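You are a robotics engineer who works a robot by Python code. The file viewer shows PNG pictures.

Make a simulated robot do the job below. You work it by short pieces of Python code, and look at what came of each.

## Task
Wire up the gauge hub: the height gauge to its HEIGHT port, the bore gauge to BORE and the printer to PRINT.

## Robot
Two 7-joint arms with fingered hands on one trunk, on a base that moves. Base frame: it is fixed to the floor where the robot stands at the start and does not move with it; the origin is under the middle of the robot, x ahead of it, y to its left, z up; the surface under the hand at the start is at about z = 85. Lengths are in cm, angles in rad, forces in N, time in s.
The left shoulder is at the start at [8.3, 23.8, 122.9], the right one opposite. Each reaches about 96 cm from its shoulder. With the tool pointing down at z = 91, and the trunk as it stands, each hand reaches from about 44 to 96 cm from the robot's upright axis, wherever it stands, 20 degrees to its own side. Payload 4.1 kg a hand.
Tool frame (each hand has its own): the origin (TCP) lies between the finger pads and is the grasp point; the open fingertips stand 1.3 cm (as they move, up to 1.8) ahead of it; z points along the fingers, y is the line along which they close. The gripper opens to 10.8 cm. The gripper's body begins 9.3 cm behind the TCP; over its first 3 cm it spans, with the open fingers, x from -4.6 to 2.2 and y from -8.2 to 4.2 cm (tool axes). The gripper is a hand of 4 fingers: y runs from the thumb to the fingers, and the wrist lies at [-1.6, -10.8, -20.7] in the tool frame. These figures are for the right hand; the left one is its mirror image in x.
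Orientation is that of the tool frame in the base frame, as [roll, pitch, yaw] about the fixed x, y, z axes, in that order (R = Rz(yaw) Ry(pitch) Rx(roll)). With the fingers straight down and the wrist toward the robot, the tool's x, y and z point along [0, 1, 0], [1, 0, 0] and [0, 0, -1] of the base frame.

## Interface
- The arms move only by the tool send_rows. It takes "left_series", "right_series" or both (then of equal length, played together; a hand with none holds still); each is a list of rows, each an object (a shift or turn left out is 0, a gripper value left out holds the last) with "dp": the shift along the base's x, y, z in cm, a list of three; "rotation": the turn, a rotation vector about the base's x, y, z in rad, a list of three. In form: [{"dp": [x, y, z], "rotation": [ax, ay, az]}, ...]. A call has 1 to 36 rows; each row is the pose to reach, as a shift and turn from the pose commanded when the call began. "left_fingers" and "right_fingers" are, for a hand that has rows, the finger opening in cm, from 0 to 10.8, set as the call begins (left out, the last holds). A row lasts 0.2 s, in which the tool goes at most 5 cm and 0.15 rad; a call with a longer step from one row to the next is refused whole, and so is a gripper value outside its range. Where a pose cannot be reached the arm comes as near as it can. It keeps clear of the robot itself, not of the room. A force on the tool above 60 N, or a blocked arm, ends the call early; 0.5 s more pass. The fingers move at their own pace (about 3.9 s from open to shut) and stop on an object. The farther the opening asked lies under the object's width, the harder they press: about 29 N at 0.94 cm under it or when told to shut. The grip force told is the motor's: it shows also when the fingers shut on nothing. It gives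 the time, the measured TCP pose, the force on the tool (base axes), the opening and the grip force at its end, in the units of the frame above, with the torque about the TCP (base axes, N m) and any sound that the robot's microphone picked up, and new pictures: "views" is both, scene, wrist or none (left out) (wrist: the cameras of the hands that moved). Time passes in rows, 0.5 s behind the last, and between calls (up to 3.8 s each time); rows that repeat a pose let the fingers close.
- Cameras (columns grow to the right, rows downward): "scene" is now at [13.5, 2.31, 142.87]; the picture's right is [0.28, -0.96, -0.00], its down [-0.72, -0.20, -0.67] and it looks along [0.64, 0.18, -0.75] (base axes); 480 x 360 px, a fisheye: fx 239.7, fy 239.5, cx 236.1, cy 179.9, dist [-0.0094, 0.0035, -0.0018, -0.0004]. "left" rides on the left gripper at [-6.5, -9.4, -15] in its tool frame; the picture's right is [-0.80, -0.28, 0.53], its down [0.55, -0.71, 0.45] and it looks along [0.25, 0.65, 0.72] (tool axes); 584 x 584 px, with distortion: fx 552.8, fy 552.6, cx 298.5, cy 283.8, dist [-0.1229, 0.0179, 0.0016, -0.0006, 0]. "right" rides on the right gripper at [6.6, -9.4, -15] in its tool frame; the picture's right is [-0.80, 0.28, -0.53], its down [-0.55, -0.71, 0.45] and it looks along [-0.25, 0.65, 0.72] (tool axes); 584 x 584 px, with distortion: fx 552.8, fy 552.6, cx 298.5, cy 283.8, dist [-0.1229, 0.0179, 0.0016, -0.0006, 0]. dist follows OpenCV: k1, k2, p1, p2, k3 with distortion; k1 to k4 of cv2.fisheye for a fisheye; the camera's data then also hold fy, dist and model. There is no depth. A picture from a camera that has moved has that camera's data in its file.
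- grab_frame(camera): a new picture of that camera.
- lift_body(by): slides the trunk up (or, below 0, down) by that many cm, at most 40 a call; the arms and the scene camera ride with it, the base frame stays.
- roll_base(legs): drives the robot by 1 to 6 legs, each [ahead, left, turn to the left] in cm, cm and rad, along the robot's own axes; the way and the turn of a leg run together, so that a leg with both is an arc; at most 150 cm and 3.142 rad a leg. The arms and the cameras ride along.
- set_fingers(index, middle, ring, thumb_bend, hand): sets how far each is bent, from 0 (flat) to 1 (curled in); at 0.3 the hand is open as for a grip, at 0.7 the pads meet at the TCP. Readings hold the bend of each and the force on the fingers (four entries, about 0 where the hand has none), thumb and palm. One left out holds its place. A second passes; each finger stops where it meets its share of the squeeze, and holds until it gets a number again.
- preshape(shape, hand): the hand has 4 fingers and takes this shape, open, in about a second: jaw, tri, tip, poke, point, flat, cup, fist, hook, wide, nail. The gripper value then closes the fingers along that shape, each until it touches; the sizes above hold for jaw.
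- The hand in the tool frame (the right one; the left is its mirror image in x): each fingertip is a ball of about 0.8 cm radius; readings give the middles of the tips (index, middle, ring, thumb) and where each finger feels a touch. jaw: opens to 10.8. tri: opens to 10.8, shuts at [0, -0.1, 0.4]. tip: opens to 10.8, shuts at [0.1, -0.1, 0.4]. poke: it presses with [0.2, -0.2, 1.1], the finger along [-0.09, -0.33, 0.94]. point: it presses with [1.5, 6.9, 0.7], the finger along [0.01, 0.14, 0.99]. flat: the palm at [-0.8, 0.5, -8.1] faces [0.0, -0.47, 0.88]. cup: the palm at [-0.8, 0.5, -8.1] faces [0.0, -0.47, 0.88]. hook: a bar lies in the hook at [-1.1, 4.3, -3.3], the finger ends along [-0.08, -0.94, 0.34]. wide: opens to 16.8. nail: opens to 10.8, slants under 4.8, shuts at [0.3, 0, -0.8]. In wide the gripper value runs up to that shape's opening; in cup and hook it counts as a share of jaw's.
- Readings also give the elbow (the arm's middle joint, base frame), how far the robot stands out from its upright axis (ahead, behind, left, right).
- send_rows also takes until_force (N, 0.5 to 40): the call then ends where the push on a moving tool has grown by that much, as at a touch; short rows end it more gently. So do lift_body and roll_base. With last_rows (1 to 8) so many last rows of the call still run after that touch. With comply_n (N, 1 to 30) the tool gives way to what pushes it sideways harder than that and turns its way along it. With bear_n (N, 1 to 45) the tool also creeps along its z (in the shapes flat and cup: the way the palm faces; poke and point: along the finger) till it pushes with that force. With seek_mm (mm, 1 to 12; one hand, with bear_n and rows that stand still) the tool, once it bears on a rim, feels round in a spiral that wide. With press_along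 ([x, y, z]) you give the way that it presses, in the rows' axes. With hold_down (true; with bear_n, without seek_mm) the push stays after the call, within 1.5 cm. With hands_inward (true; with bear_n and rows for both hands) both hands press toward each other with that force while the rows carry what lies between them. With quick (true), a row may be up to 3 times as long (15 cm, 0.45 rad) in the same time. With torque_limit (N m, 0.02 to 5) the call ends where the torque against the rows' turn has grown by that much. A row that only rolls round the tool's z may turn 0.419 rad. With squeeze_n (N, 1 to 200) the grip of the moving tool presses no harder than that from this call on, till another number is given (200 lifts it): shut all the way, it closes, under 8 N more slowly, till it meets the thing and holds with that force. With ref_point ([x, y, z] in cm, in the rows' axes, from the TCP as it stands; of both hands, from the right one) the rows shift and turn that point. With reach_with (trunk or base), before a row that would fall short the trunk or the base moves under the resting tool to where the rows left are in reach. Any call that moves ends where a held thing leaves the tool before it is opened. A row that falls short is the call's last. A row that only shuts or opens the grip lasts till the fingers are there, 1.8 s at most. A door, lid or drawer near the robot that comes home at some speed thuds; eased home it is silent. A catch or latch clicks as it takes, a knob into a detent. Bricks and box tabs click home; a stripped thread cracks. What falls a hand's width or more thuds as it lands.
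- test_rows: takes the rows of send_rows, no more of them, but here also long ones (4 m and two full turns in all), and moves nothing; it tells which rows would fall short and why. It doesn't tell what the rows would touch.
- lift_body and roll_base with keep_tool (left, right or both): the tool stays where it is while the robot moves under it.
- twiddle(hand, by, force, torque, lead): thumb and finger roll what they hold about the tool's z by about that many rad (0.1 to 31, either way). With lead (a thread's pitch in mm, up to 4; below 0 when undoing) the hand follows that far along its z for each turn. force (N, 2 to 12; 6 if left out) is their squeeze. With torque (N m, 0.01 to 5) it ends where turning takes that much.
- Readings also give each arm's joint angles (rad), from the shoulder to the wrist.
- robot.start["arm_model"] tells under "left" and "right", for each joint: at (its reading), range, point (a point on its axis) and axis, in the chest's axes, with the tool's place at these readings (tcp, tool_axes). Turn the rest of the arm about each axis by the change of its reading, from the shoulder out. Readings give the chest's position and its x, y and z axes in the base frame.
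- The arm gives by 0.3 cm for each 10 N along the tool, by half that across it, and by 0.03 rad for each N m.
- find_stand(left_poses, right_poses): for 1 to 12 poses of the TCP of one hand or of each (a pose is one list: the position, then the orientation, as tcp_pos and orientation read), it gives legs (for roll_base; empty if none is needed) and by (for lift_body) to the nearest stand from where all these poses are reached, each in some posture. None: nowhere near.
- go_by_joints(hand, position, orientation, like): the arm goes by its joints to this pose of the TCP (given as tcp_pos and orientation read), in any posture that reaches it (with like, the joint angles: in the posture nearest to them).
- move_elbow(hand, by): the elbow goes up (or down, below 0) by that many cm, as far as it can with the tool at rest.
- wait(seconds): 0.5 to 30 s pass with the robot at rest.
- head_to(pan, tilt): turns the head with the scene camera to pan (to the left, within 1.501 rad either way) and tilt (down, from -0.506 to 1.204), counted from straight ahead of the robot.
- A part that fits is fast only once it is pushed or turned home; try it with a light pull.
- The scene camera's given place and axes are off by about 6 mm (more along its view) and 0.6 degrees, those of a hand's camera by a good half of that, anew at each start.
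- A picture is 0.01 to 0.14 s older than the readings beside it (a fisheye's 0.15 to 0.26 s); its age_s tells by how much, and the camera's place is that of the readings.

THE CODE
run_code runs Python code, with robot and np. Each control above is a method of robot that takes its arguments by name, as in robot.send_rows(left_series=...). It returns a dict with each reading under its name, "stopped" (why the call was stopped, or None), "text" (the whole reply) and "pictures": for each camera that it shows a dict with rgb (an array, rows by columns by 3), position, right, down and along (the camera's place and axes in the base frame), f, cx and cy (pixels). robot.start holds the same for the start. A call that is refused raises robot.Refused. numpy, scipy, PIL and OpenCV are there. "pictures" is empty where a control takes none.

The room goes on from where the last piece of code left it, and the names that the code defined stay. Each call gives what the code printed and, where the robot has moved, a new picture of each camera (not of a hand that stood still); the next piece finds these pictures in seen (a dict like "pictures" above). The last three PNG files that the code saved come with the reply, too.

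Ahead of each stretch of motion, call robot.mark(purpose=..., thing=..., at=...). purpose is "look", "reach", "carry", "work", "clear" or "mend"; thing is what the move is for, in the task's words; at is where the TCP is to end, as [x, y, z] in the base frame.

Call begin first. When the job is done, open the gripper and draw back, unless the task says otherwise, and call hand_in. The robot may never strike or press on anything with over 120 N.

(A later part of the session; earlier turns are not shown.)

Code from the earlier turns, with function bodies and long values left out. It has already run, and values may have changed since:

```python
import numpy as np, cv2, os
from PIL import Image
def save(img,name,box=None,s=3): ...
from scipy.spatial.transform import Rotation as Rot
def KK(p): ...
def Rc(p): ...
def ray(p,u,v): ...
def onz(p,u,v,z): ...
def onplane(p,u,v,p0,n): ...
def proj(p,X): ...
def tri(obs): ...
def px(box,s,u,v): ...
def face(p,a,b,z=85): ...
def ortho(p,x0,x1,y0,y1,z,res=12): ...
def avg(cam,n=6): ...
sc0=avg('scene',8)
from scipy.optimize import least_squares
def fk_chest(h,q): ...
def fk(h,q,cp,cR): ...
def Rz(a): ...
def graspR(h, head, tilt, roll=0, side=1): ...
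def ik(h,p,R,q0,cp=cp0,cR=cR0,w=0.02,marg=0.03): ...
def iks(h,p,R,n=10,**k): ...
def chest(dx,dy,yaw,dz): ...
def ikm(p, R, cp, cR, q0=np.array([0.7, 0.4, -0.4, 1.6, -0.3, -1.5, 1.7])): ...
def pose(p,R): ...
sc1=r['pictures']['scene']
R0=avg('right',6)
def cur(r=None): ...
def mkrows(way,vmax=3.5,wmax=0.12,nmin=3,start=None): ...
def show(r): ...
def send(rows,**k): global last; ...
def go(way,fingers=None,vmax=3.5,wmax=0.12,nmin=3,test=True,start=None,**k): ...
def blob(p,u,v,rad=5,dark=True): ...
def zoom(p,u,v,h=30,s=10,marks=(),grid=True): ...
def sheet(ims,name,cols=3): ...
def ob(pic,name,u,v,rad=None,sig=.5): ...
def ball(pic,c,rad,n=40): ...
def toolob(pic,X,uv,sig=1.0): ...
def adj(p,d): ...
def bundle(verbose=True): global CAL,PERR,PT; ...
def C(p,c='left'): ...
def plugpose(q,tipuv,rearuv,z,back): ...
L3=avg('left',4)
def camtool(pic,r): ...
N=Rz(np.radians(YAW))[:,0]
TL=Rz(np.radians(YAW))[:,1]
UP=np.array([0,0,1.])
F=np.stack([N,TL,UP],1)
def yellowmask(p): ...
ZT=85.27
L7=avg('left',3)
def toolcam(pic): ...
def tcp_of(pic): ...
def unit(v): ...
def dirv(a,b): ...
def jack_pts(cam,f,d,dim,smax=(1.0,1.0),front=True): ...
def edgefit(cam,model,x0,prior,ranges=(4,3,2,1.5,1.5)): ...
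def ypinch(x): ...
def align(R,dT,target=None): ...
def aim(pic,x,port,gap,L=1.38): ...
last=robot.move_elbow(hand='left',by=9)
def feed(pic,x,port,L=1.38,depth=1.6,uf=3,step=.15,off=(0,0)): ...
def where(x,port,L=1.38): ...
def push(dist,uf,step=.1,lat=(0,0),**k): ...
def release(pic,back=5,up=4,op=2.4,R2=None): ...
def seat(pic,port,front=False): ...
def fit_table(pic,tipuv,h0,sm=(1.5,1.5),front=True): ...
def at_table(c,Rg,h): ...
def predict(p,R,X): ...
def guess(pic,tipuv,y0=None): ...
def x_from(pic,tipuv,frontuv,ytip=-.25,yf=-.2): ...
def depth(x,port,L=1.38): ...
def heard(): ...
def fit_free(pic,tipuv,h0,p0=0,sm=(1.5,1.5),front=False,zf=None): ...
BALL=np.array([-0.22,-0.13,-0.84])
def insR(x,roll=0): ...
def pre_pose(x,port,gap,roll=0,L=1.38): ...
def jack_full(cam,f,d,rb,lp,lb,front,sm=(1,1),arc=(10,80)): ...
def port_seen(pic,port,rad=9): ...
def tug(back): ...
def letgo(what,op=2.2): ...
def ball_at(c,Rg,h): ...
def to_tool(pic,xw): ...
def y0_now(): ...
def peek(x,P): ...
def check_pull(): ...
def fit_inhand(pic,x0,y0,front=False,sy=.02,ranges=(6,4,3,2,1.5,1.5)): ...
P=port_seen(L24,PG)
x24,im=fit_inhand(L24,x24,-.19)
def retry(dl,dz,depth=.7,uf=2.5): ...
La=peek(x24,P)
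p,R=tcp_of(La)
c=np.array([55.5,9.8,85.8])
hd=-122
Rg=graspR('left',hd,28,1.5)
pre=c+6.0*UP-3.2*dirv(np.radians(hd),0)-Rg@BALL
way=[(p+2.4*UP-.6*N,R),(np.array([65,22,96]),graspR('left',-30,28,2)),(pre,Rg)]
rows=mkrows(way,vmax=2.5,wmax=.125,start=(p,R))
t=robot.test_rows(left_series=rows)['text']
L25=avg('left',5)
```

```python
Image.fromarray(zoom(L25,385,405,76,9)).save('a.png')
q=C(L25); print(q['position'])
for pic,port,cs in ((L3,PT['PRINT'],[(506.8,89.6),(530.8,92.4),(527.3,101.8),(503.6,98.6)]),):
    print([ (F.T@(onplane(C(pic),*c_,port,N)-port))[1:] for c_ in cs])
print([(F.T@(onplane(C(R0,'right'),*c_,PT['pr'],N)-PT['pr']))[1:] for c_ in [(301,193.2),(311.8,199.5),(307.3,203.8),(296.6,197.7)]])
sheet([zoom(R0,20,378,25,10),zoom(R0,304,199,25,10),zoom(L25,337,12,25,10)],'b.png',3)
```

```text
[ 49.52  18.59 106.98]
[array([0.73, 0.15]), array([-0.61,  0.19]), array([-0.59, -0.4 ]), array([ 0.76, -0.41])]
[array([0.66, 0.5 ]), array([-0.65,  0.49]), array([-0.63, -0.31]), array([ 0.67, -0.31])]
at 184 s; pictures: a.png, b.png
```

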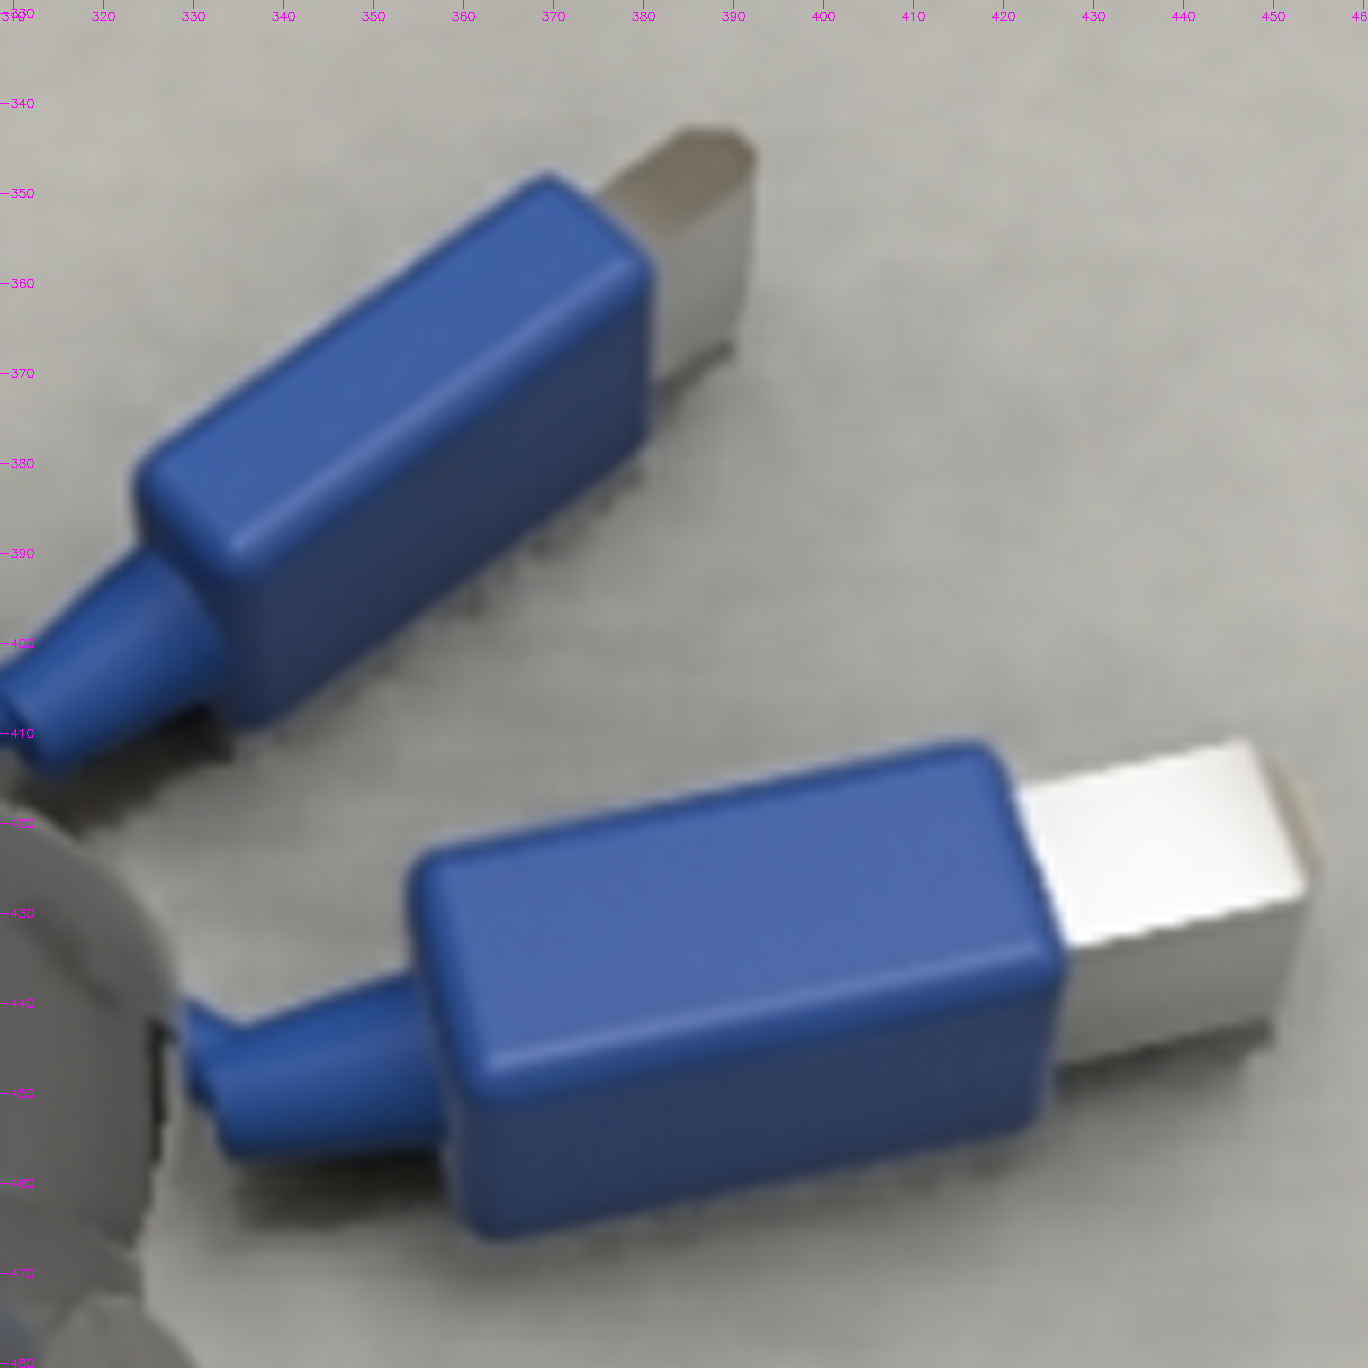

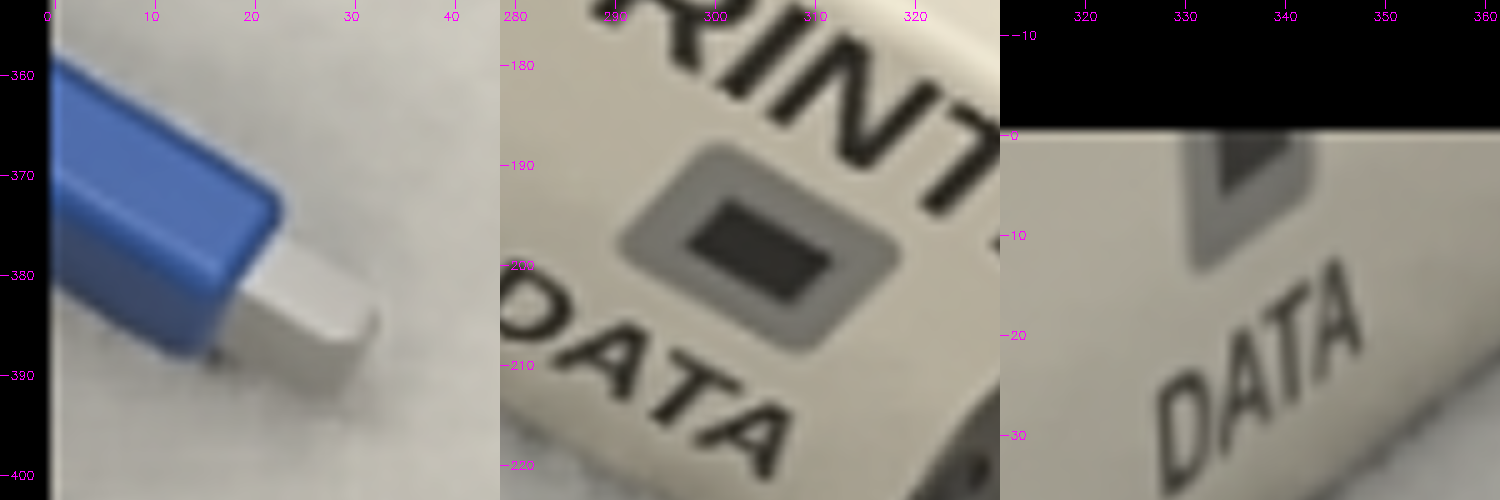

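```python
def Rp_(x): return Rot.from_euler('ZYX',[x[3],-x[4],x[5]]).as_matrix()
# point fit. plug frame: x to the tip, y left, z up, origin at the body's front face
def pfit(cam,h0,obs,g,free_roll):
    def pts(x):
        bw,bh,bl,sw,sh,sl=x[6:12]; out=[]
        for kind,sx,sy,sz,uv in obs:
            out.append([(-bl+.05 if sx==0 else -.05),sy*(bw/2-.05),sz*(bh/2-.05)] if kind=='b' else [sl*sx,sy*sw/2,sz*sh/2])
        return x[:3]+np.array(out)@Rp_(x).T
    U=np.array([o[4] for o in obs],float); f0=onz(cam,*U.mean(0),86)
    def f(x): return np.r_[(proj(cam,pts(x))-U).ravel(),x[4]/.02,x[5]/(1 if free_roll else .001),(x[2]-ZT-(abs(np.cos(x[5]))*x[7]+abs(np.sin(x[5]))*x[6])/2)/.02]
    r=least_squares(f,np.r_[f0,np.radians(h0),0,0,g]); x=r.x; print(x[:3],np.degrees(x[3:6]),x[6:],'cost %.1f'%r.cost); return x
ob2=[('b',0,1,1,(355,423.5)),('b',1,1,1,(418,411)),('b',0,-1,1,(362.5,449)),('b',1,-1,1,(426.5,436)),('b',0,-1,-1,(361.5,466)),('b',1,-1,-1,(423.5,453.5)),
     ('s',1,1,1,(447.2,410.6)),('s',1,-1,1,(453.8,428)),('s',0,-1,1,(426,434)),('s',1,-1,-1,(450.5,441.5)),('s',0,1,1,(420.3,416.3))]
ob1=[('b',0,1,1,(323.8,380.5)),('b',1,1,1,(369.5,348)),('b',0,-1,1,(335,391.5)),('b',1,-1,1,(381,357.5)),('b',0,-1,-1,(335.5,409.5)),('b',1,-1,-1,(380.3,377.5)),
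     ('s',1,1,1,(385,343)),('s',1,-1,1,(392,348.5)),('s',1,-1,-1,(390.5,365.5))]
for fr in (0,1):
    xb2=pfit(q,-133,ob2,[1.2,1.5,2.8,.8,1.2,1.1],fr); xb1=pfit(q,-108,ob1,[.8,1.6,2.8,.45,1.2,1.0],fr)
sheet([zoom(sc0,302,223,20,14),zoom(sc1,87,293,20,14),zoom(L7,555,560,40,7)],'a.png',3)
```

```text
[54.29  8.63 86.1 ] [-129.15   -0.24   -0.  ] [1.24 1.65 2.7  0.8  1.19 1.15] cost 0.6
[57.81  7.   86.09] [-101.84   -0.35    0.  ] [0.81 1.64 2.71 0.44 1.3  0.71] cost 1.0
[54.29  8.62 86.09] [-129.14   -0.3    -0.34] [1.25 1.63 2.7  0.81 1.18 1.15] cost 0.5
[57.81  7.   86.1 ] [-101.86   -0.27    0.32] [0.81 1.65 2.71 0.44 1.31 0.71] cost 1.0
at 184 s; pictures: a.png
```

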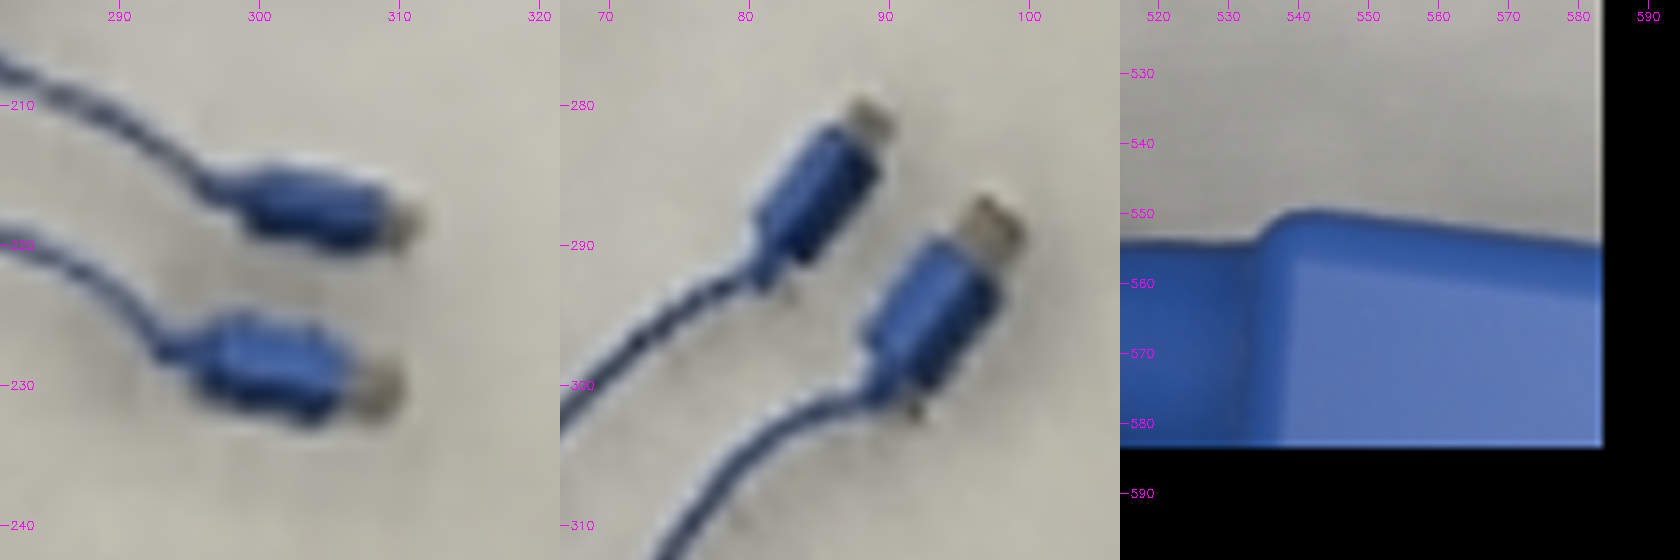

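```python
def topple_rows(x,w,side,start,tilt=28,h0=1.25,back=1.55,th=48):
    # side=+1: the thumb tips it to the left; side=-1: the index tips it to the right
    d=dirv(x[3],0); u=side*np.cross(UP,d); Rg=graspR('left',np.degrees(x[3])-1,tilt,1.5)
    tp=np.array(last['left_fingertips'])[3 if side>0 else 0]; off=(Rg@(tp-BALL))*[1,1,0]
    piv=x[:3]-back*d+u*w/2; rad=np.hypot(w,h0); a0=np.arctan2(h0,w)
    def at(l,h): return ball_at(piv+u*(l-.48)-off,Rg,h)
    rows=mkrows([(at(-w-.45,h0+1.2),Rg),(at(-w-.4,h0-.05),Rg)],vmax=1.3,wmax=.08,start=start); rv=rows[-1]['rotation']
    pts=[at(-w-.12,h0-.05)]+[at(-rad*np.cos(a0+t),rad*np.sin(a0+t)+.03) for t in np.radians(np.linspace(10,th,4))]
    return rows,[dict(dp=(p_-start[0]).tolist(),rotation=rv) for p_ in pts]
st=tcp_of(L25); ra,rb_=topple_rows(xb1,.8,+1,st)
robot.mark(purpose='work',thing="the printer cable's thin plug (tip it flat)",at=(st[0]+rb_[-1]['dp']).tolist())
r=send(ra+rb_)
L26=avg('left',4); Image.fromarray(zoom(L26,320,400,100,5)).save('b.png')
```

```text
t 187.3 stopped: None
  tcp_pos [60.52, 7.44, 86.59];  orientation [3.112, 0.483, 1.327];  contact_force [-0.5, 0.1, 0.1];  moment [-0.02, -0.01, -0.01];  grip_width 2.6;  grasp_force 0.1;  finger forces [0.0, 0.0, 0.0, 0.0, 0.2, 0.0];  fingertips [[-0.12, 2.12, -0.71], [1.04, -0.4, -5.12], [2.7, -0.73, -5.96], [0.05, -2.18, -0.85]];  joint angles [-0.302, 0.585, 0.264, 1.946, 1.103, -1.058, 0.056];  elbow [17.39, 20.17, 103.71];
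  + left joints allow a turn about the tool's z of: [3.142, -1.571]
at 187 s; pictures: scene, left, b.png
```

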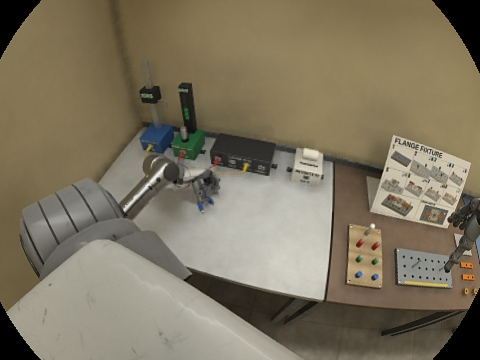

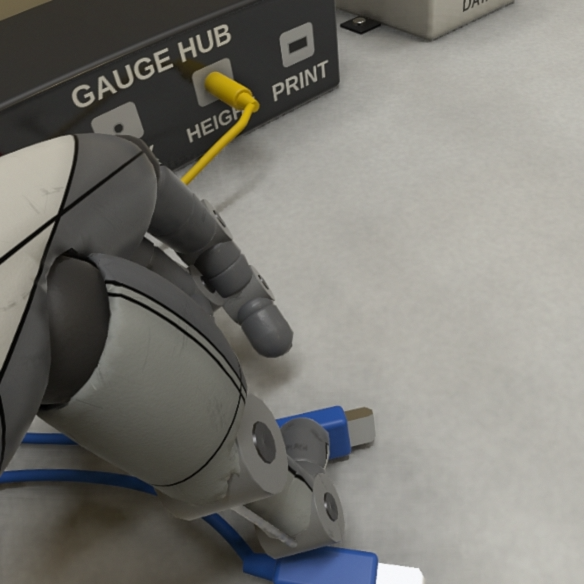

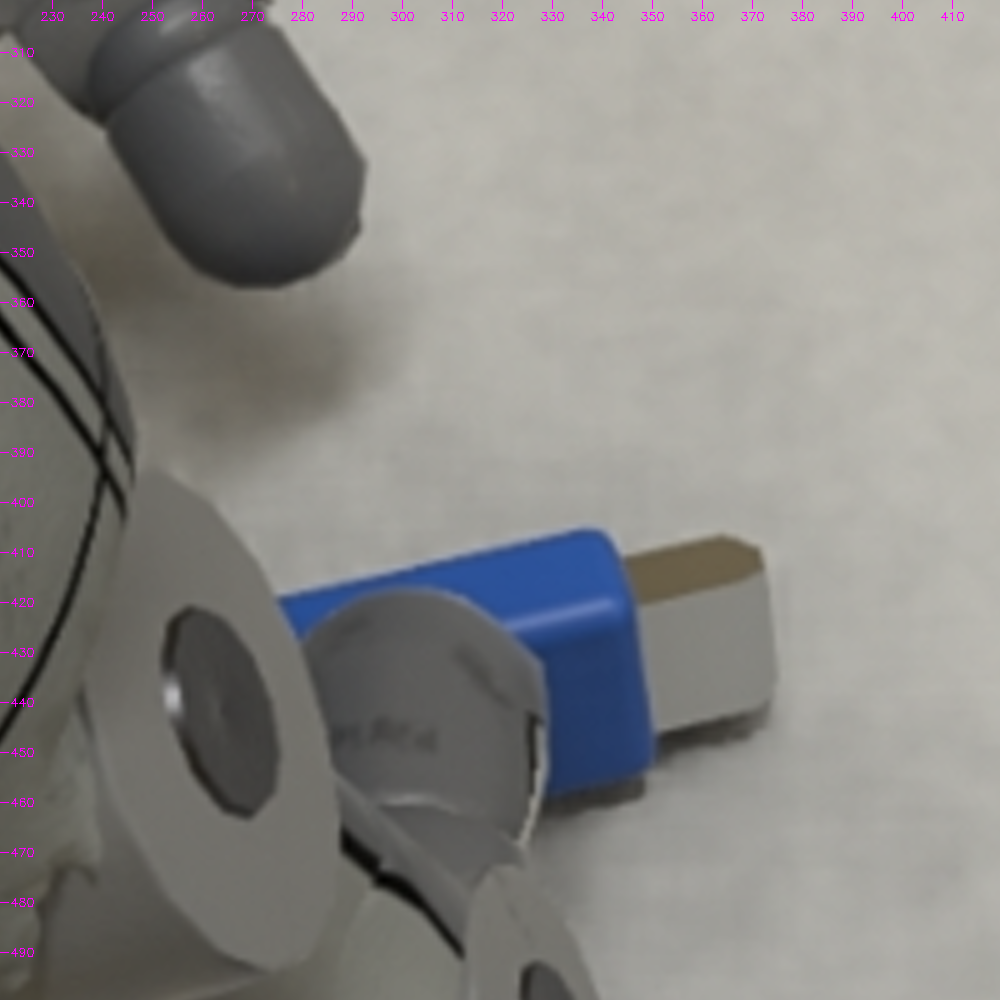

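```python
DA=dict(bw=.8,bh=1.6,bl=2.7,sw=.45,sh=1.2,sl=.95,ch=.2,ci=.1)   # as it stood: y is the narrow way
DB=dict(bw=1.2,bh=1.6,bl=2.7,sw=.8,sh=1.17,sl=1.35,ch=.2,ci=.1)
def box_model(cam,x0,D,sm=(1.0,.6),r=.15):
    o=Rp_(x0).T@(cam['position']-x0[:3]); sy=1 if o[1]>0 else -1; sz=1 if o[2]>0 else -1
    def m(x,D=D):
        R=Rp_(x); o=R.T@(cam['position']-x[:3]); P=[];Tn=[];W=[]; ex,ey,ez=np.eye(3)
        a,b=D['bw']/2-r,D['bh']/2-r
        for cy,cz in ((-sy,sz),(sy,-sz)):
            c=np.array([0,cy*a,cz*b]); n=unit(np.cross(ex,o-c)); n*=np.sign(n@c); s_=sm[0] if (R@n)@(-cam['down'])>0 else sm[1]
            for s in np.linspace(.2,s_,10): P.append(c+r*n-s*ex);Tn.append(ex);W.append(1)
            for s in np.linspace(.2,D['sl']-D['ch']-.05,7): P.append([s,cy*D['sw']/2,cz*D['sh']/2]);Tn.append(ex);W.append(.8)
        for s in np.linspace(.15,D['sl']-D['ch']-.05,7): P.append([s,sy*D['sw']/2,sz*D['sh']/2]);Tn.append(ex);W.append(.8)
        for ax,c0,hl,c1,h1 in ((ey,np.array([-r,0,sz*b]),a,np.array([D['sl'],0,sz*(D['sh']/2-D['ci'])]),D['sw']/2-D['ci']),(ez,np.array([-r,sy*a,0]),b,np.array([D['sl'],sy*(D['sw']/2-D['ci']),0]),D['sh']/2-D['ci'])):
            n=unit(np.cross(ax,o-c0)); n*=np.sign(n[0])
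            for t in np.linspace(-.95,.95,9): P.append(c0+r*n+t*hl*ax);Tn.append(ax);W.append(1)
            for t in np.linspace(-.8,.8,5): P.append(c1+t*h1*ax);Tn.append(ax);W.append(-.3)
        return x[:3]+np.array(P)@R.T,np.array(Tn)@R.T,np.array(W)
    return m
def low(x,D): R=Rp_(x); return x[2]-(abs(R[2,1])*D['bw']+abs(R[2,2])*D['bh'])/2
def box_table(pic,frontuv,h0,roll0,D,sm=(1.0,.6)):
    cam=C(pic); x0=np.r_[0,0,0,np.radians(h0),0,np.radians(roll0)]; x0[:3]=onz(cam,*frontuv,ZT-low(x0,D))
    x,mk,e=edgefit(cam,box_model(cam,x0,D,sm),x0,lambda x:np.r_[(low(x,D)-ZT)/.01,x[4]/.03],ranges=(5,4,3,2,1.5,1.5))
    print('front',x[:3],np.degrees(x[3:6]),e); return x,zoom(pic,*np.mean(mk,0),45,6,mk)
x1,im=box_table(L26,(343,430),-105,-20,DA,(2,.6)); print('moved',Rz(xb1[3]).T@(x1[:3]-xb1[:3]))
x2,im2=box_table(L25,proj(C(L25),xb2[:3])[0],-129,0,DB,(2.4,2.4)); x3,im3=box_table(L25,proj(C(L25),xb1[:3])[0],-102,0,DA,(2.4,2.4))
p,R=tcp_of(L26); th=p+R@last['left_fingertips'][3]; print('thumb in plug frame',Rp_(x1).T@(th-x1[:3]),th)
sheet([im,im2,im3],'a.png',3)
```

```text
front [58.75  6.72 86.16] [-109.7    -0.09  -19.52] 0.42921295327378894
moved [0.08 0.98 0.06]
front [54.27  8.63 86.11] [-129.06   -1.09   -3.62] 0.4272251959365662
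front [57.81  7.01 86.09] [-100.61   -3.33   -3.55] 0.3025365194797752
thumb in plug frame [-1.41 -1.1   0.72] [58.48  8.31 87.21]
at 187 s; pictures: a.png
```

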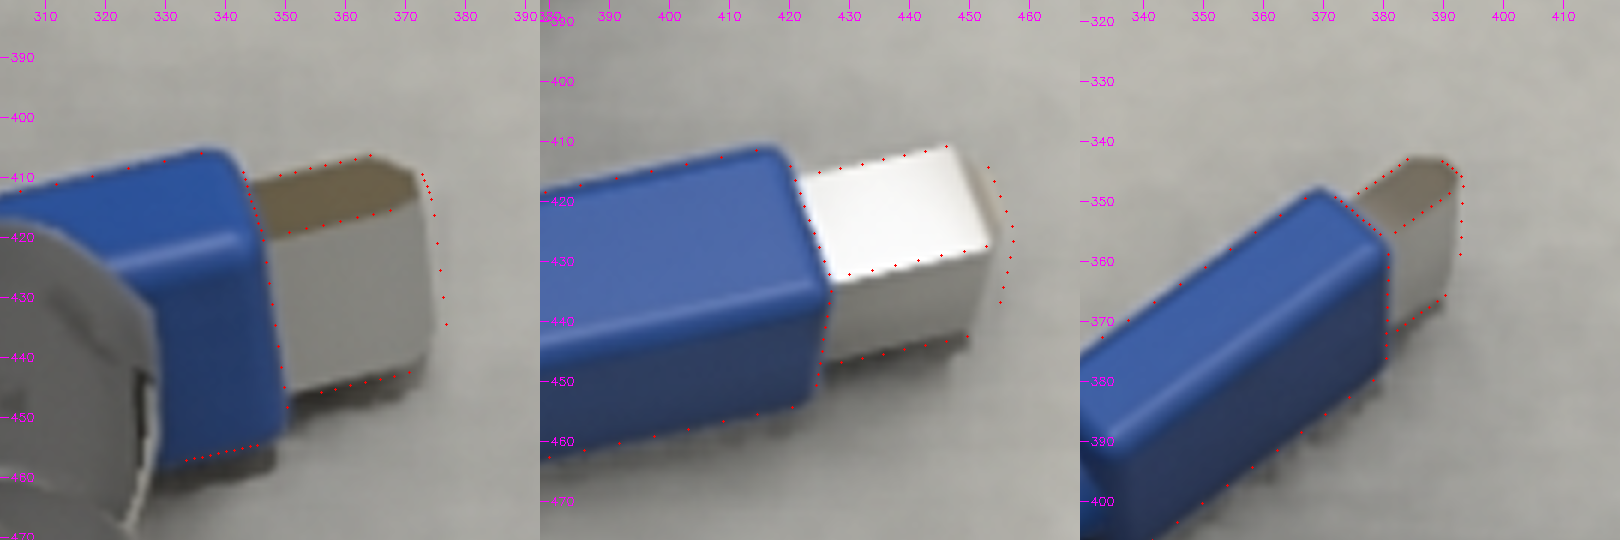

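```python
u=np.cross(UP,dirv(x1[3],0))
r=send([dict(dp=(u*.4+.35*UP).tolist()),dict(dp=(u*1.0+.45*UP).tolist())])
L27=avg('left',4); Image.fromarray(zoom(L27,320,420,100,5)).save('b.png')
```

```text
t 188.1 stopped: None
  tcp_pos [61.54, 7.04, 87.0];  orientation [3.113, 0.485, 1.327];  contact_force [-0.8, -0.2, -0.2];  moment [-0.02, -0.02, 0.0];  grip_width 2.6;  grasp_force 0.1;  finger forces [0.1, 0.0, 0.0, 0.0, 0.0, 0.0];  fingertips [[-0.12, 2.12, -0.71], [1.04, -0.4, -5.12], [2.7, -0.73, -5.96], [0.05, -2.18, -0.85]];  joint angles [-0.274, 0.578, 0.264, 1.939, 1.089, -1.077, 0.066];  elbow [18.24, 19.75, 103.44];
  + left joints allow a turn about the tool's z of: [3.142, -1.571]
at 188 s; pictures: scene, left, b.png
```

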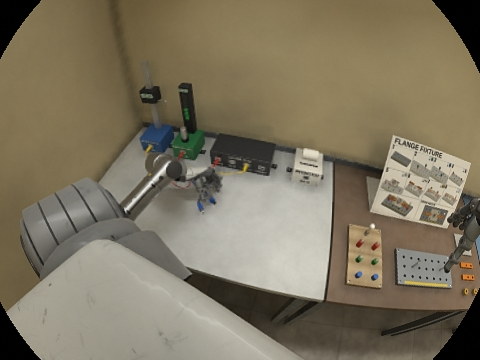

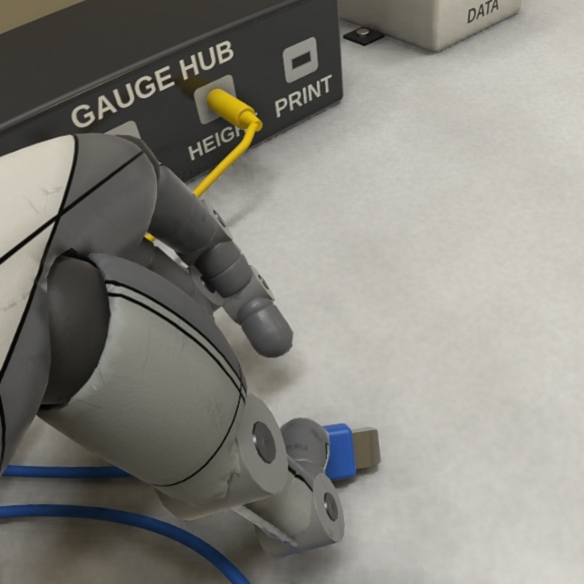

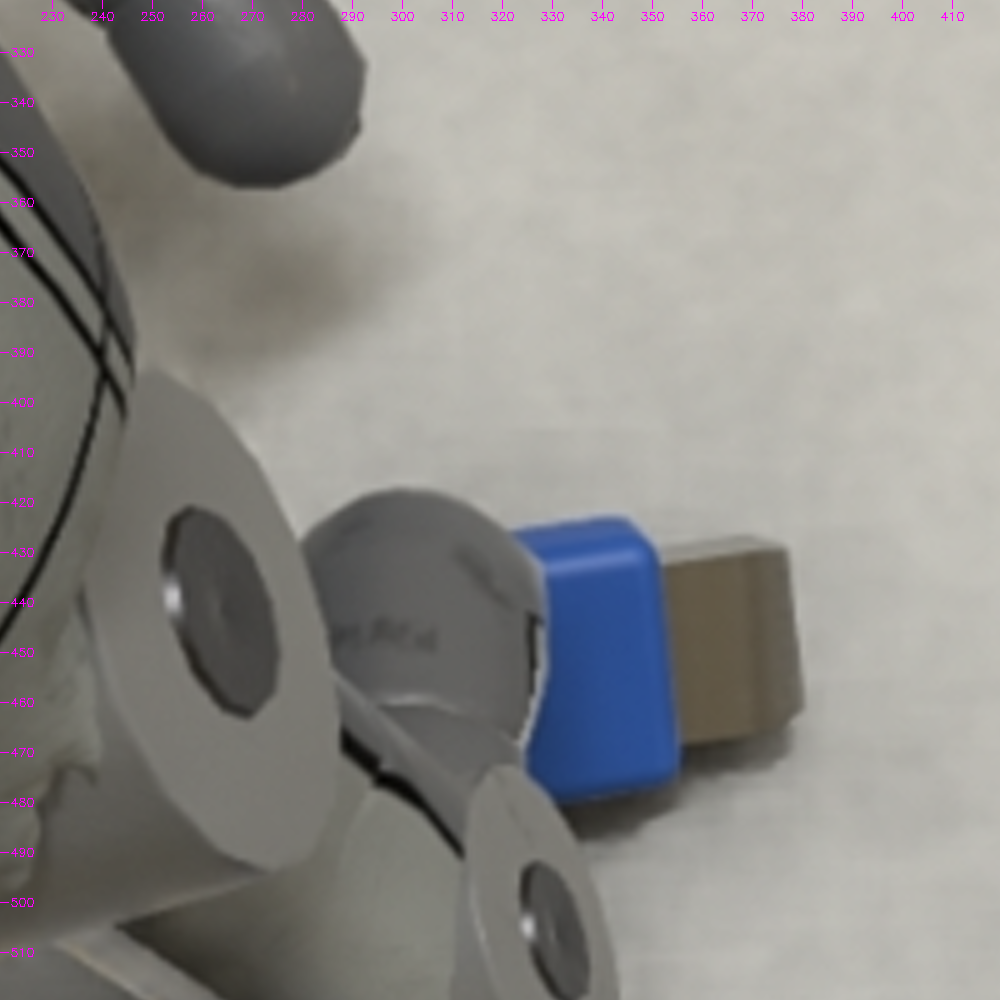

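```python
DA['sl']=.92; DB['sl']=1.3
x1,im=box_table(L27,(350,450),-113,-48,DA,(.8,.6)); print('moved',Rz(xb1[3]).T@(x1[:3]-xb1[:3]))
p,R=tcp_of(L27); th=p+R@last['left_fingertips'][3]; print('thumb in plug frame',Rp_(x1).T@(th-x1[:3]),th)
for nx in (-.45,.45): print('nail',Rp_(x1).T@(th+R@[nx,.48,.85]-x1[:3]))
La=avg('left',2); sheet([im,zoom(La,350,450,45,6)],'a.png',2)
```

```text
front [59.26  6.45 86.11] [-112.51   -4.92  -47.07] 0.39117248537156296
moved [0.24 1.54 0.01]
thumb in plug frame [-1.57 -1.41  0.7 ] [59.4   7.95 87.75]
nail [-0.83 -0.65  0.83]
nail [-1.57 -0.38  0.41]
at 188 s; pictures: a.png
```

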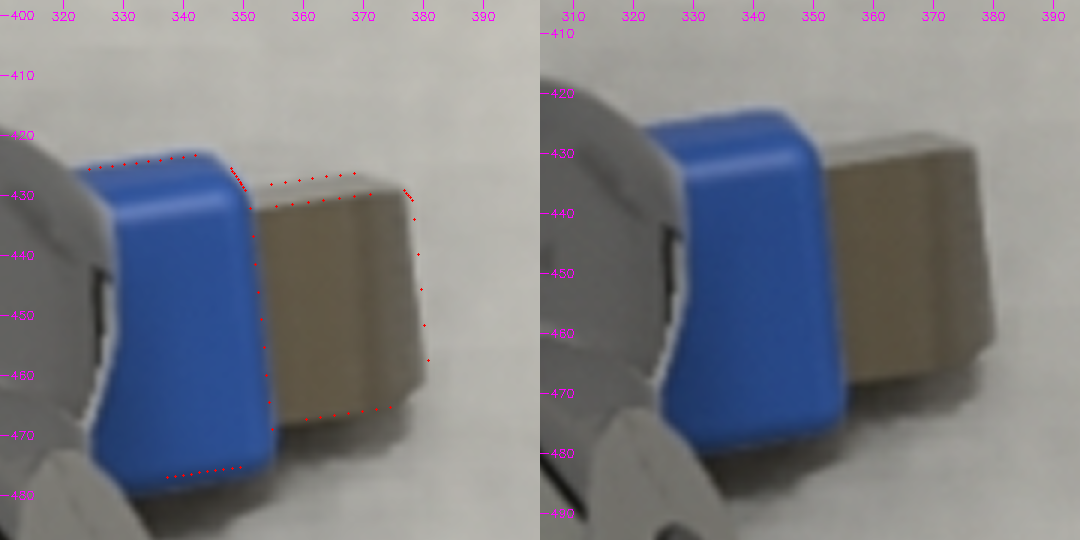

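```python
u=np.cross(UP,dirv(x1[3],0))
r=send([dict(dp=(u*a+b*UP).tolist()) for a,b in ((.25,-.25),(.42,-.55),(.5,-.8),(.5,-.9),(.5,-.9),(.4,-.6),(.3,-.3))])
L28=avg('left',4); sheet([zoom(L27,340,450,60,6),zoom(L28,340,450,60,6)],'b.png',2)
```

```text
t 189.9 stopped: None
  tcp_pos [61.68, 6.96, 86.72];  orientation [3.115, 0.484, 1.328];  contact_force [0.0, 0.3, -0.2];  moment [0.02, 0.0, -0.01];  grip_width 2.6;  grasp_force 0.0;  finger forces [0.1, 0.0, 0.1, 0.1, 0.0, 0.1];  fingertips [[-0.12, 2.12, -0.71], [1.04, -0.4, -5.12], [2.7, -0.73, -5.96], [0.05, -2.18, -0.85]];  joint angles [-0.269, 0.578, 0.258, 1.925, 1.087, -1.07, 0.061];  elbow [18.82, 19.7, 103.6];
  + left joints allow a turn about the tool's z of: [3.142, -1.571]
at 190 s; pictures: scene, left, b.png
```

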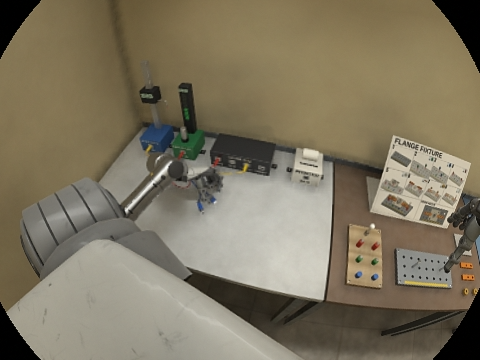

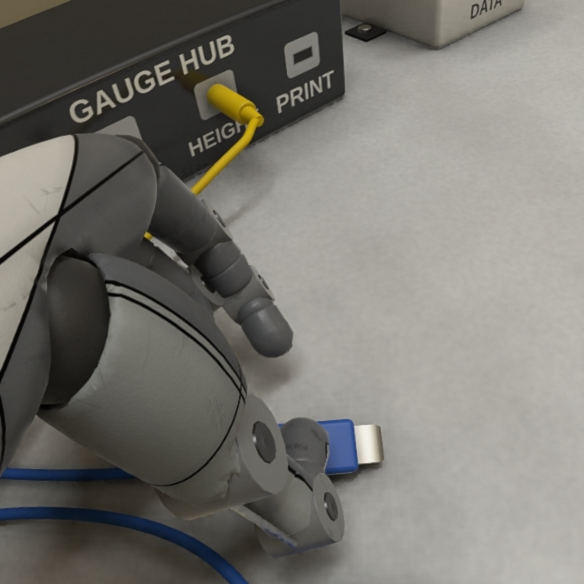

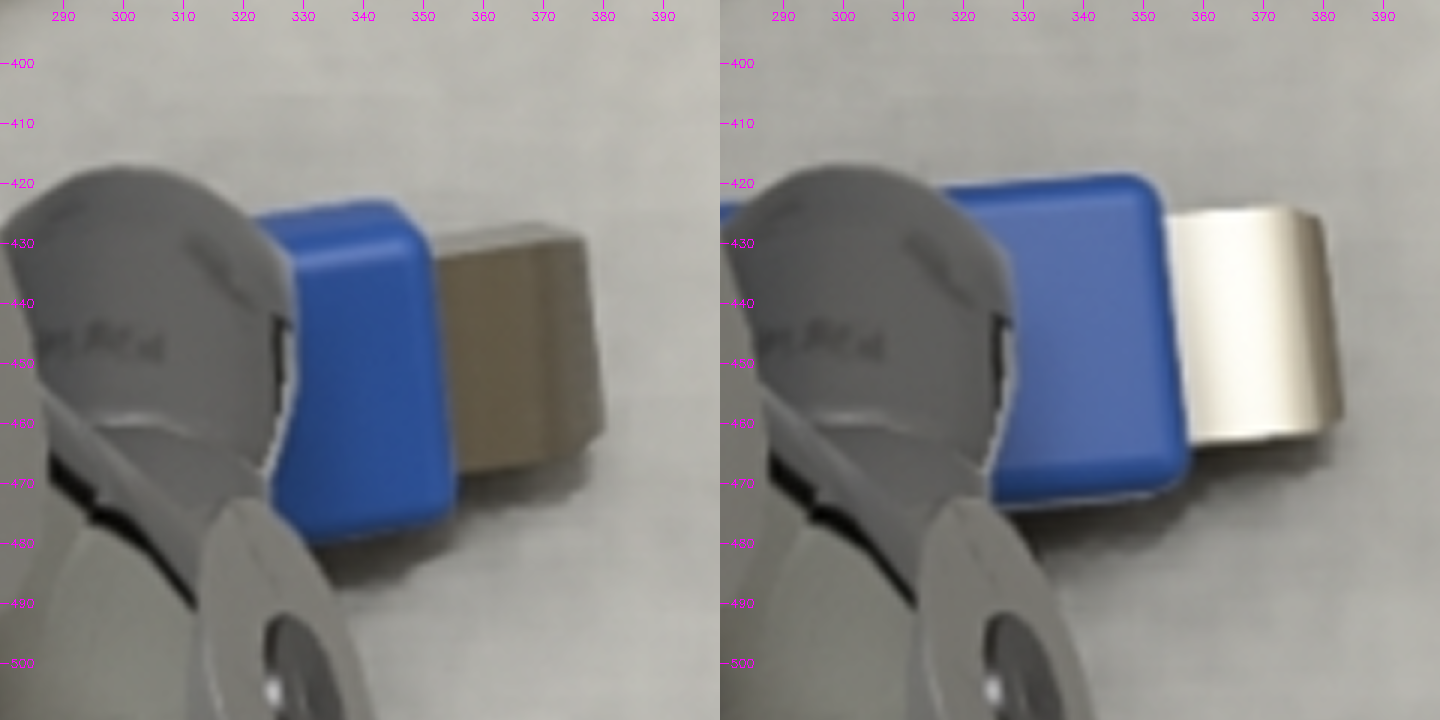

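```python
x1,im=box_table(L28,(353,446),-114,-68,DA,(.8,.6))
p,R=tcp_of(L28); th=p+R@last['left_fingertips'][3]; print('thumb in plug frame',Rp_(x1).T@(th-x1[:3]),th)
d=dirv(x1[3],0); u=np.cross(UP,d); piv=x1[:3]+Rp_(x1)@[0,.4,-.8]; flat=piv+.8*u; flat[2]=ZT+.4; print('flat front centre',flat)
def pokeR(head,lean):
    t=np.radians(lean); z=np.array([np.sin(t),0,-np.cos(t)]); y=np.array([np.cos(t),0,np.sin(t)]); return Rz(np.radians(head))@np.stack([np.cross(y,z),y,z],1)
def curR(): return np.array(last['right_tcp_pos'],float),Rot.from_euler('xyz',last['right_orientation']).as_matrix()
RB=np.array([.25,.05,.35]); tgt=flat+.7*d; tgt[2]=ZT+.625+.7
cp=np.array(last['chest position']); cR=np.array(last['chest axes']).T
for head,lean in ((66,40),(55,40),(55,30),(75,35)):
    Rr=pokeR(head,lean); gr=tgt-Rr@RB
    rows=mkrows([(gr+7*d+6*UP,Rr),(gr+1.5*UP+.5*d,Rr),(gr,Rr)],start=curR()); t=robot.test_rows(right_series=rows); print(head,lean,len(rows),t['text'][:400])
    q_,e=ik('right',gr,Rr,np.array(last['right_joint angles']),cp,cR); print(q_,e,fk('right',q_,cp,cR)[2][3:].round(0).tolist())
sheet([im],'a.png',1)
```

```text
front [59.37  6.36 85.92] [-115.69    2.45  -69.89] 0.367465200788522
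thumb in plug frame [-1.48 -1.69  0.03] [59.54  7.99 87.45]
flat front centre [59.53  6.25 85.67]
66 40 28 right hand would fall short: row 28 (row 28: the arm would meet the robot's body; short by 0.4 cm and 0.0 rad; the last pose is in reach with the trunk moved by -5.0 cm; with reach_with the robot looks for a place from which the rows are in reach)
right fingertips at the last pose, as now bent (base frame): [[60.4, 10.1, 90.5], [62.2, 9.4, 90.6], [63.7, 8.5, 90.9], [58.1, 0.8, 82.8]]
[ 1.04 -0.28 -1.51  0.69 -2.83 -0.25 -2.4 ] 0.00015596252657879147 [[38.0, -39.0, 114.0], [45.0, -33.0, 109.0], [52.0, -15.0, 96.0], [54.0, -10.0, 94.0]]
55 40 28 right hand would fall short: row 27, 28 (row 27: the arm would meet the robot's body; short by 0.3 cm and 0.0 rad; another posture of the arm reaches the last pose; with reach_with the robot looks for a place from which the rows are in reach)
right fingertips at the last pose, as now bent (base frame): [[61.3, 9.8, 90.5], [62.9, 8.8, 90.6], [64.2, 7.5, 90.9], [57.2, 1.1, 82.8]]
[ 0.81 -0.26 -1.25  0.83 -2.83 -0.03 -2.75] 0.00010516857439567585 [[34.0, -41.0, 109.0], [41.0, -34.0, 104.0], [48.0, -13.0, 96.0], [51.0, -9.0, 94.0]]
55 30 28 every row is in reach
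right fingertips at the last pose, as now bent (base frame): [[61.6, 10.3, 89.6], [63.2, 9.3, 89.7], [64.6, 8.1, 90.0], [56.8, 0.6, 83.7]]
[ 1.   -0.27 -1.4   0.87 -2.83  0.18 -2.46] 9.380312744551104e-05 [[37.0, -40.0, 113.0], [44.0, -32.0, 109.0], [49.0, -12.0, 99.0], [52.0, -8.0, 97.0]]
75 35 28 right hand would fall short: row 26, 27, 28 (row 26: the arm would meet the robot's body; short by 1.4 cm and 0.0 rad; the last pose is in reach with the trunk moved by -5.0 cm; with reach_with the robot looks for a place from which the rows are in reach)
right fingertips at the last pose, as now bent (base frame): [[59.8, 10.6, 90.1], [61.7, 10.2, 90.1], [63.3, 9.5, 90.4], [58.7, 0.4, 83.2]]
[ 1.23 -0.37 -1.75  0.54 -2.83 -0.4  -2.1 ] 0.0002447783579574906 [[39.0, -35.0, 119.0], [47.0, -30.0, 114.0], [56.0, -15.0, 98.0], [57.0, -10.0, 96.0]]
at 190 s; pictures: scene, a.png
```

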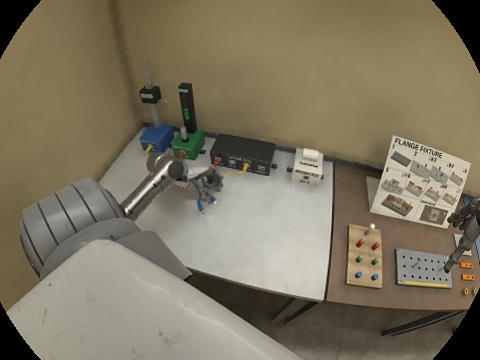

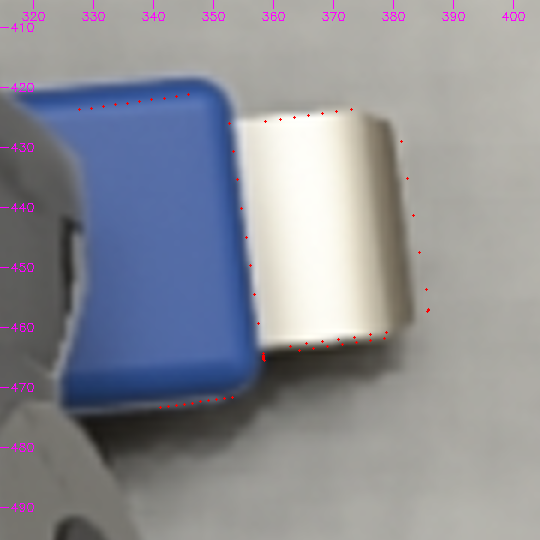

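```python
x1,im=box_table(L28,(353,444),-114,-59,DA,(.8,.6))
d=dirv(x1[3],0); u=np.cross(UP,d); piv=x1[:3]+Rp_(x1)@[0,.4,-.8]; flat=piv+.8*u; flat[2]=ZT+.4; print('flat front centre',flat)
tgt=flat+.7*d; tgt[2]=ZT+.625+.7
robot.mark(purpose='reach',thing="the printer cable's thin plug (hold it flat with the right forefinger)",at=tgt.tolist())
last=robot.preshape(shape='poke',hand='right'); print(last['right_fingertips'])
RB=np.array(last['right_fingertips'][0])
for head,lean in ((55,35),(50,35),(50,38),(55,32)):
    Rr=pokeR(head,lean); gr=tgt-Rr@RB
    rows=mkrows([(gr+7*d+6*UP,Rr),(gr+1.5*UP+.5*d,Rr),(gr-.3*UP,Rr)],start=curR()); t=robot.test_rows(right_series=rows); print(head,lean,len(rows),t['text'][:400])
```

```text
front [59.38  6.37 86.08] [-116.34   -0.32  -52.36] 0.39194290705727886
flat front centre [59.75  6.19 85.67]
[[0.22, 0.71, 0.52], [-1.01, -0.41, -4.9], [-2.66, -0.78, -5.35], [0.64, -0.02, -4.18]]
55 35 28 every row is in reach
right fingertips at the last pose, as now bent (base frame): [[59.4, 5.5, 86.3], [58.1, 1.6, 90.1], [59.1, 0.1, 90.3], [57.1, 3.0, 89.8]]
50 35 28 right hand would fall short: row 26, 27, 28 (row 26: the arm would meet the robot's body; short by 1.7 cm and 0.0 rad; another posture of the arm reaches the last pose; with reach_with the robot looks for a place from which the rows are in reach)
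right fingertips at the last pose, as now bent (base frame): [[59.4, 5.5, 86.3], [57.7, 1.7, 90.1], [58.6, 0.1, 90.3], [56.9, 3.2, 89.8]]
50 38 28 right hand would fall short: row 25, 26, 27, 28 (row 25: the arm would meet the robot's body; short by 0.6 cm and 0.0 rad; the last pose is in reach with the trunk moved by -5.0 cm; with reach_with the robot looks for a place from which the rows are in reach)
right fingertips at the last pose, as now bent (base frame): [[59.4, 5.5, 86.3], [57.6, 1.5, 89.9], [58.5, 0.0, 90.1], [56.8, 3.0, 89.6]]
55 32 28 every row is in reach
right fingertips at the last pose, as now bent (base frame): [[59.4, 5.5, 86.3], [58.2, 1.7, 90.3], [59.2, 0.3, 90.5], [57.2, 3.1, 90.0]]
at 192 s; pictures: scene, right
```

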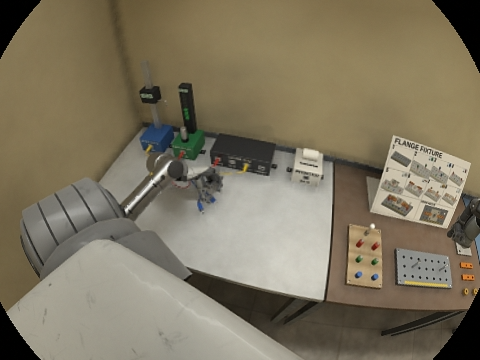

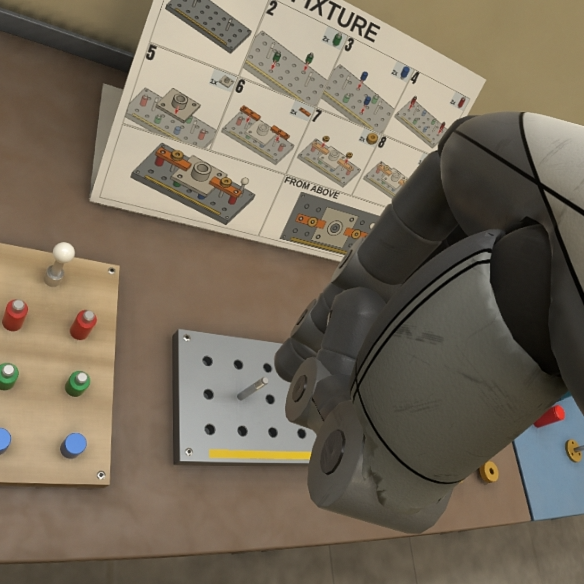

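```python
flat=np.array([59.65,6.22,ZT+.4]); tgt=flat+.7*d; tgt[2]=ZT+.625+.7
Rr=pokeR(56,32); gr=tgt-Rr@RB
def sendR(rows,**k):
    global last
    last=robot.send_rows(right_series=rows,**k); r=last
    print('t',r['time_s'],'stopped:',r['stopped'],[ (k_,r.get('right_'+k_)) for k_ in ('tcp_pos','orientation','contact_force','finger forces','fingertips','touch','joint angles','elbow')],'left F',r['left_contact_force'],heard())
    for l in r['text'].split('\n'):
        if 'reach' in l or 'hold' in l: print('  +',l)
    return r
rows=mkrows([(gr+7*d+7*UP,Rr),(gr+1.6*UP+.2*d,Rr)],start=curR()); t=robot.test_rows(right_series=rows)['text']; print(len(rows),t[:200]); assert t.startswith('every')
r=sendR(rows)
L29=avg('left',3); R29=avg('right',3); pr_,Rr_=curR(); tip=pr_+Rr_@last['right_fingertips'][0]; print(tip,tgt)
qr=C(R29,'right'); uv=proj(qr,tgt)[0]
sheet([zoom(L29,365,440,70,5,ball(C(L29),tip,.72)),zoom(R29,*uv,70,5,ball(qr,tip,.72)+list(proj(qr,box_model(qr,x1,DA)(x1)[0])))],'a.png',2)
```

```text
27 every row is in reach
right fingertips at the last pose, as now bent (base frame): [[59.2, 5.4, 88.2], [58.1, 1.6, 92.2], [59.1, 0.1, 92.4], [57.0, 2.9, 91.9]]
t 198.1 stopped: None [('tcp_pos', [58.92, 4.78, 88.12]), ('orientation', [2.586, -0.001, 2.547]), ('contact_force', [-0.5, 0.4, 1.6]), ('finger forces', [0.0, 0.0, 0.0, 0.0, 0.0, 0.0]), ('fingertips', [[0.19, 0.02, 0.36], [-0.97, -0.4, -5.11], [-2.72, -0.78, -5.84], [0.66, -0.34, -4.52]]), ('touch', None), ('joint angles', [0.977, -0.208, -1.374, 0.995, -2.876, 0.209, -2.452]), ('elbow', [37.28, -42.14, 112.63])] left F [0.5, 0.7, -1.1] []
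[58.88  5.06 87.82] [59.34  5.59 86.59]
at 198 s; pictures: scene, right, a.png
```

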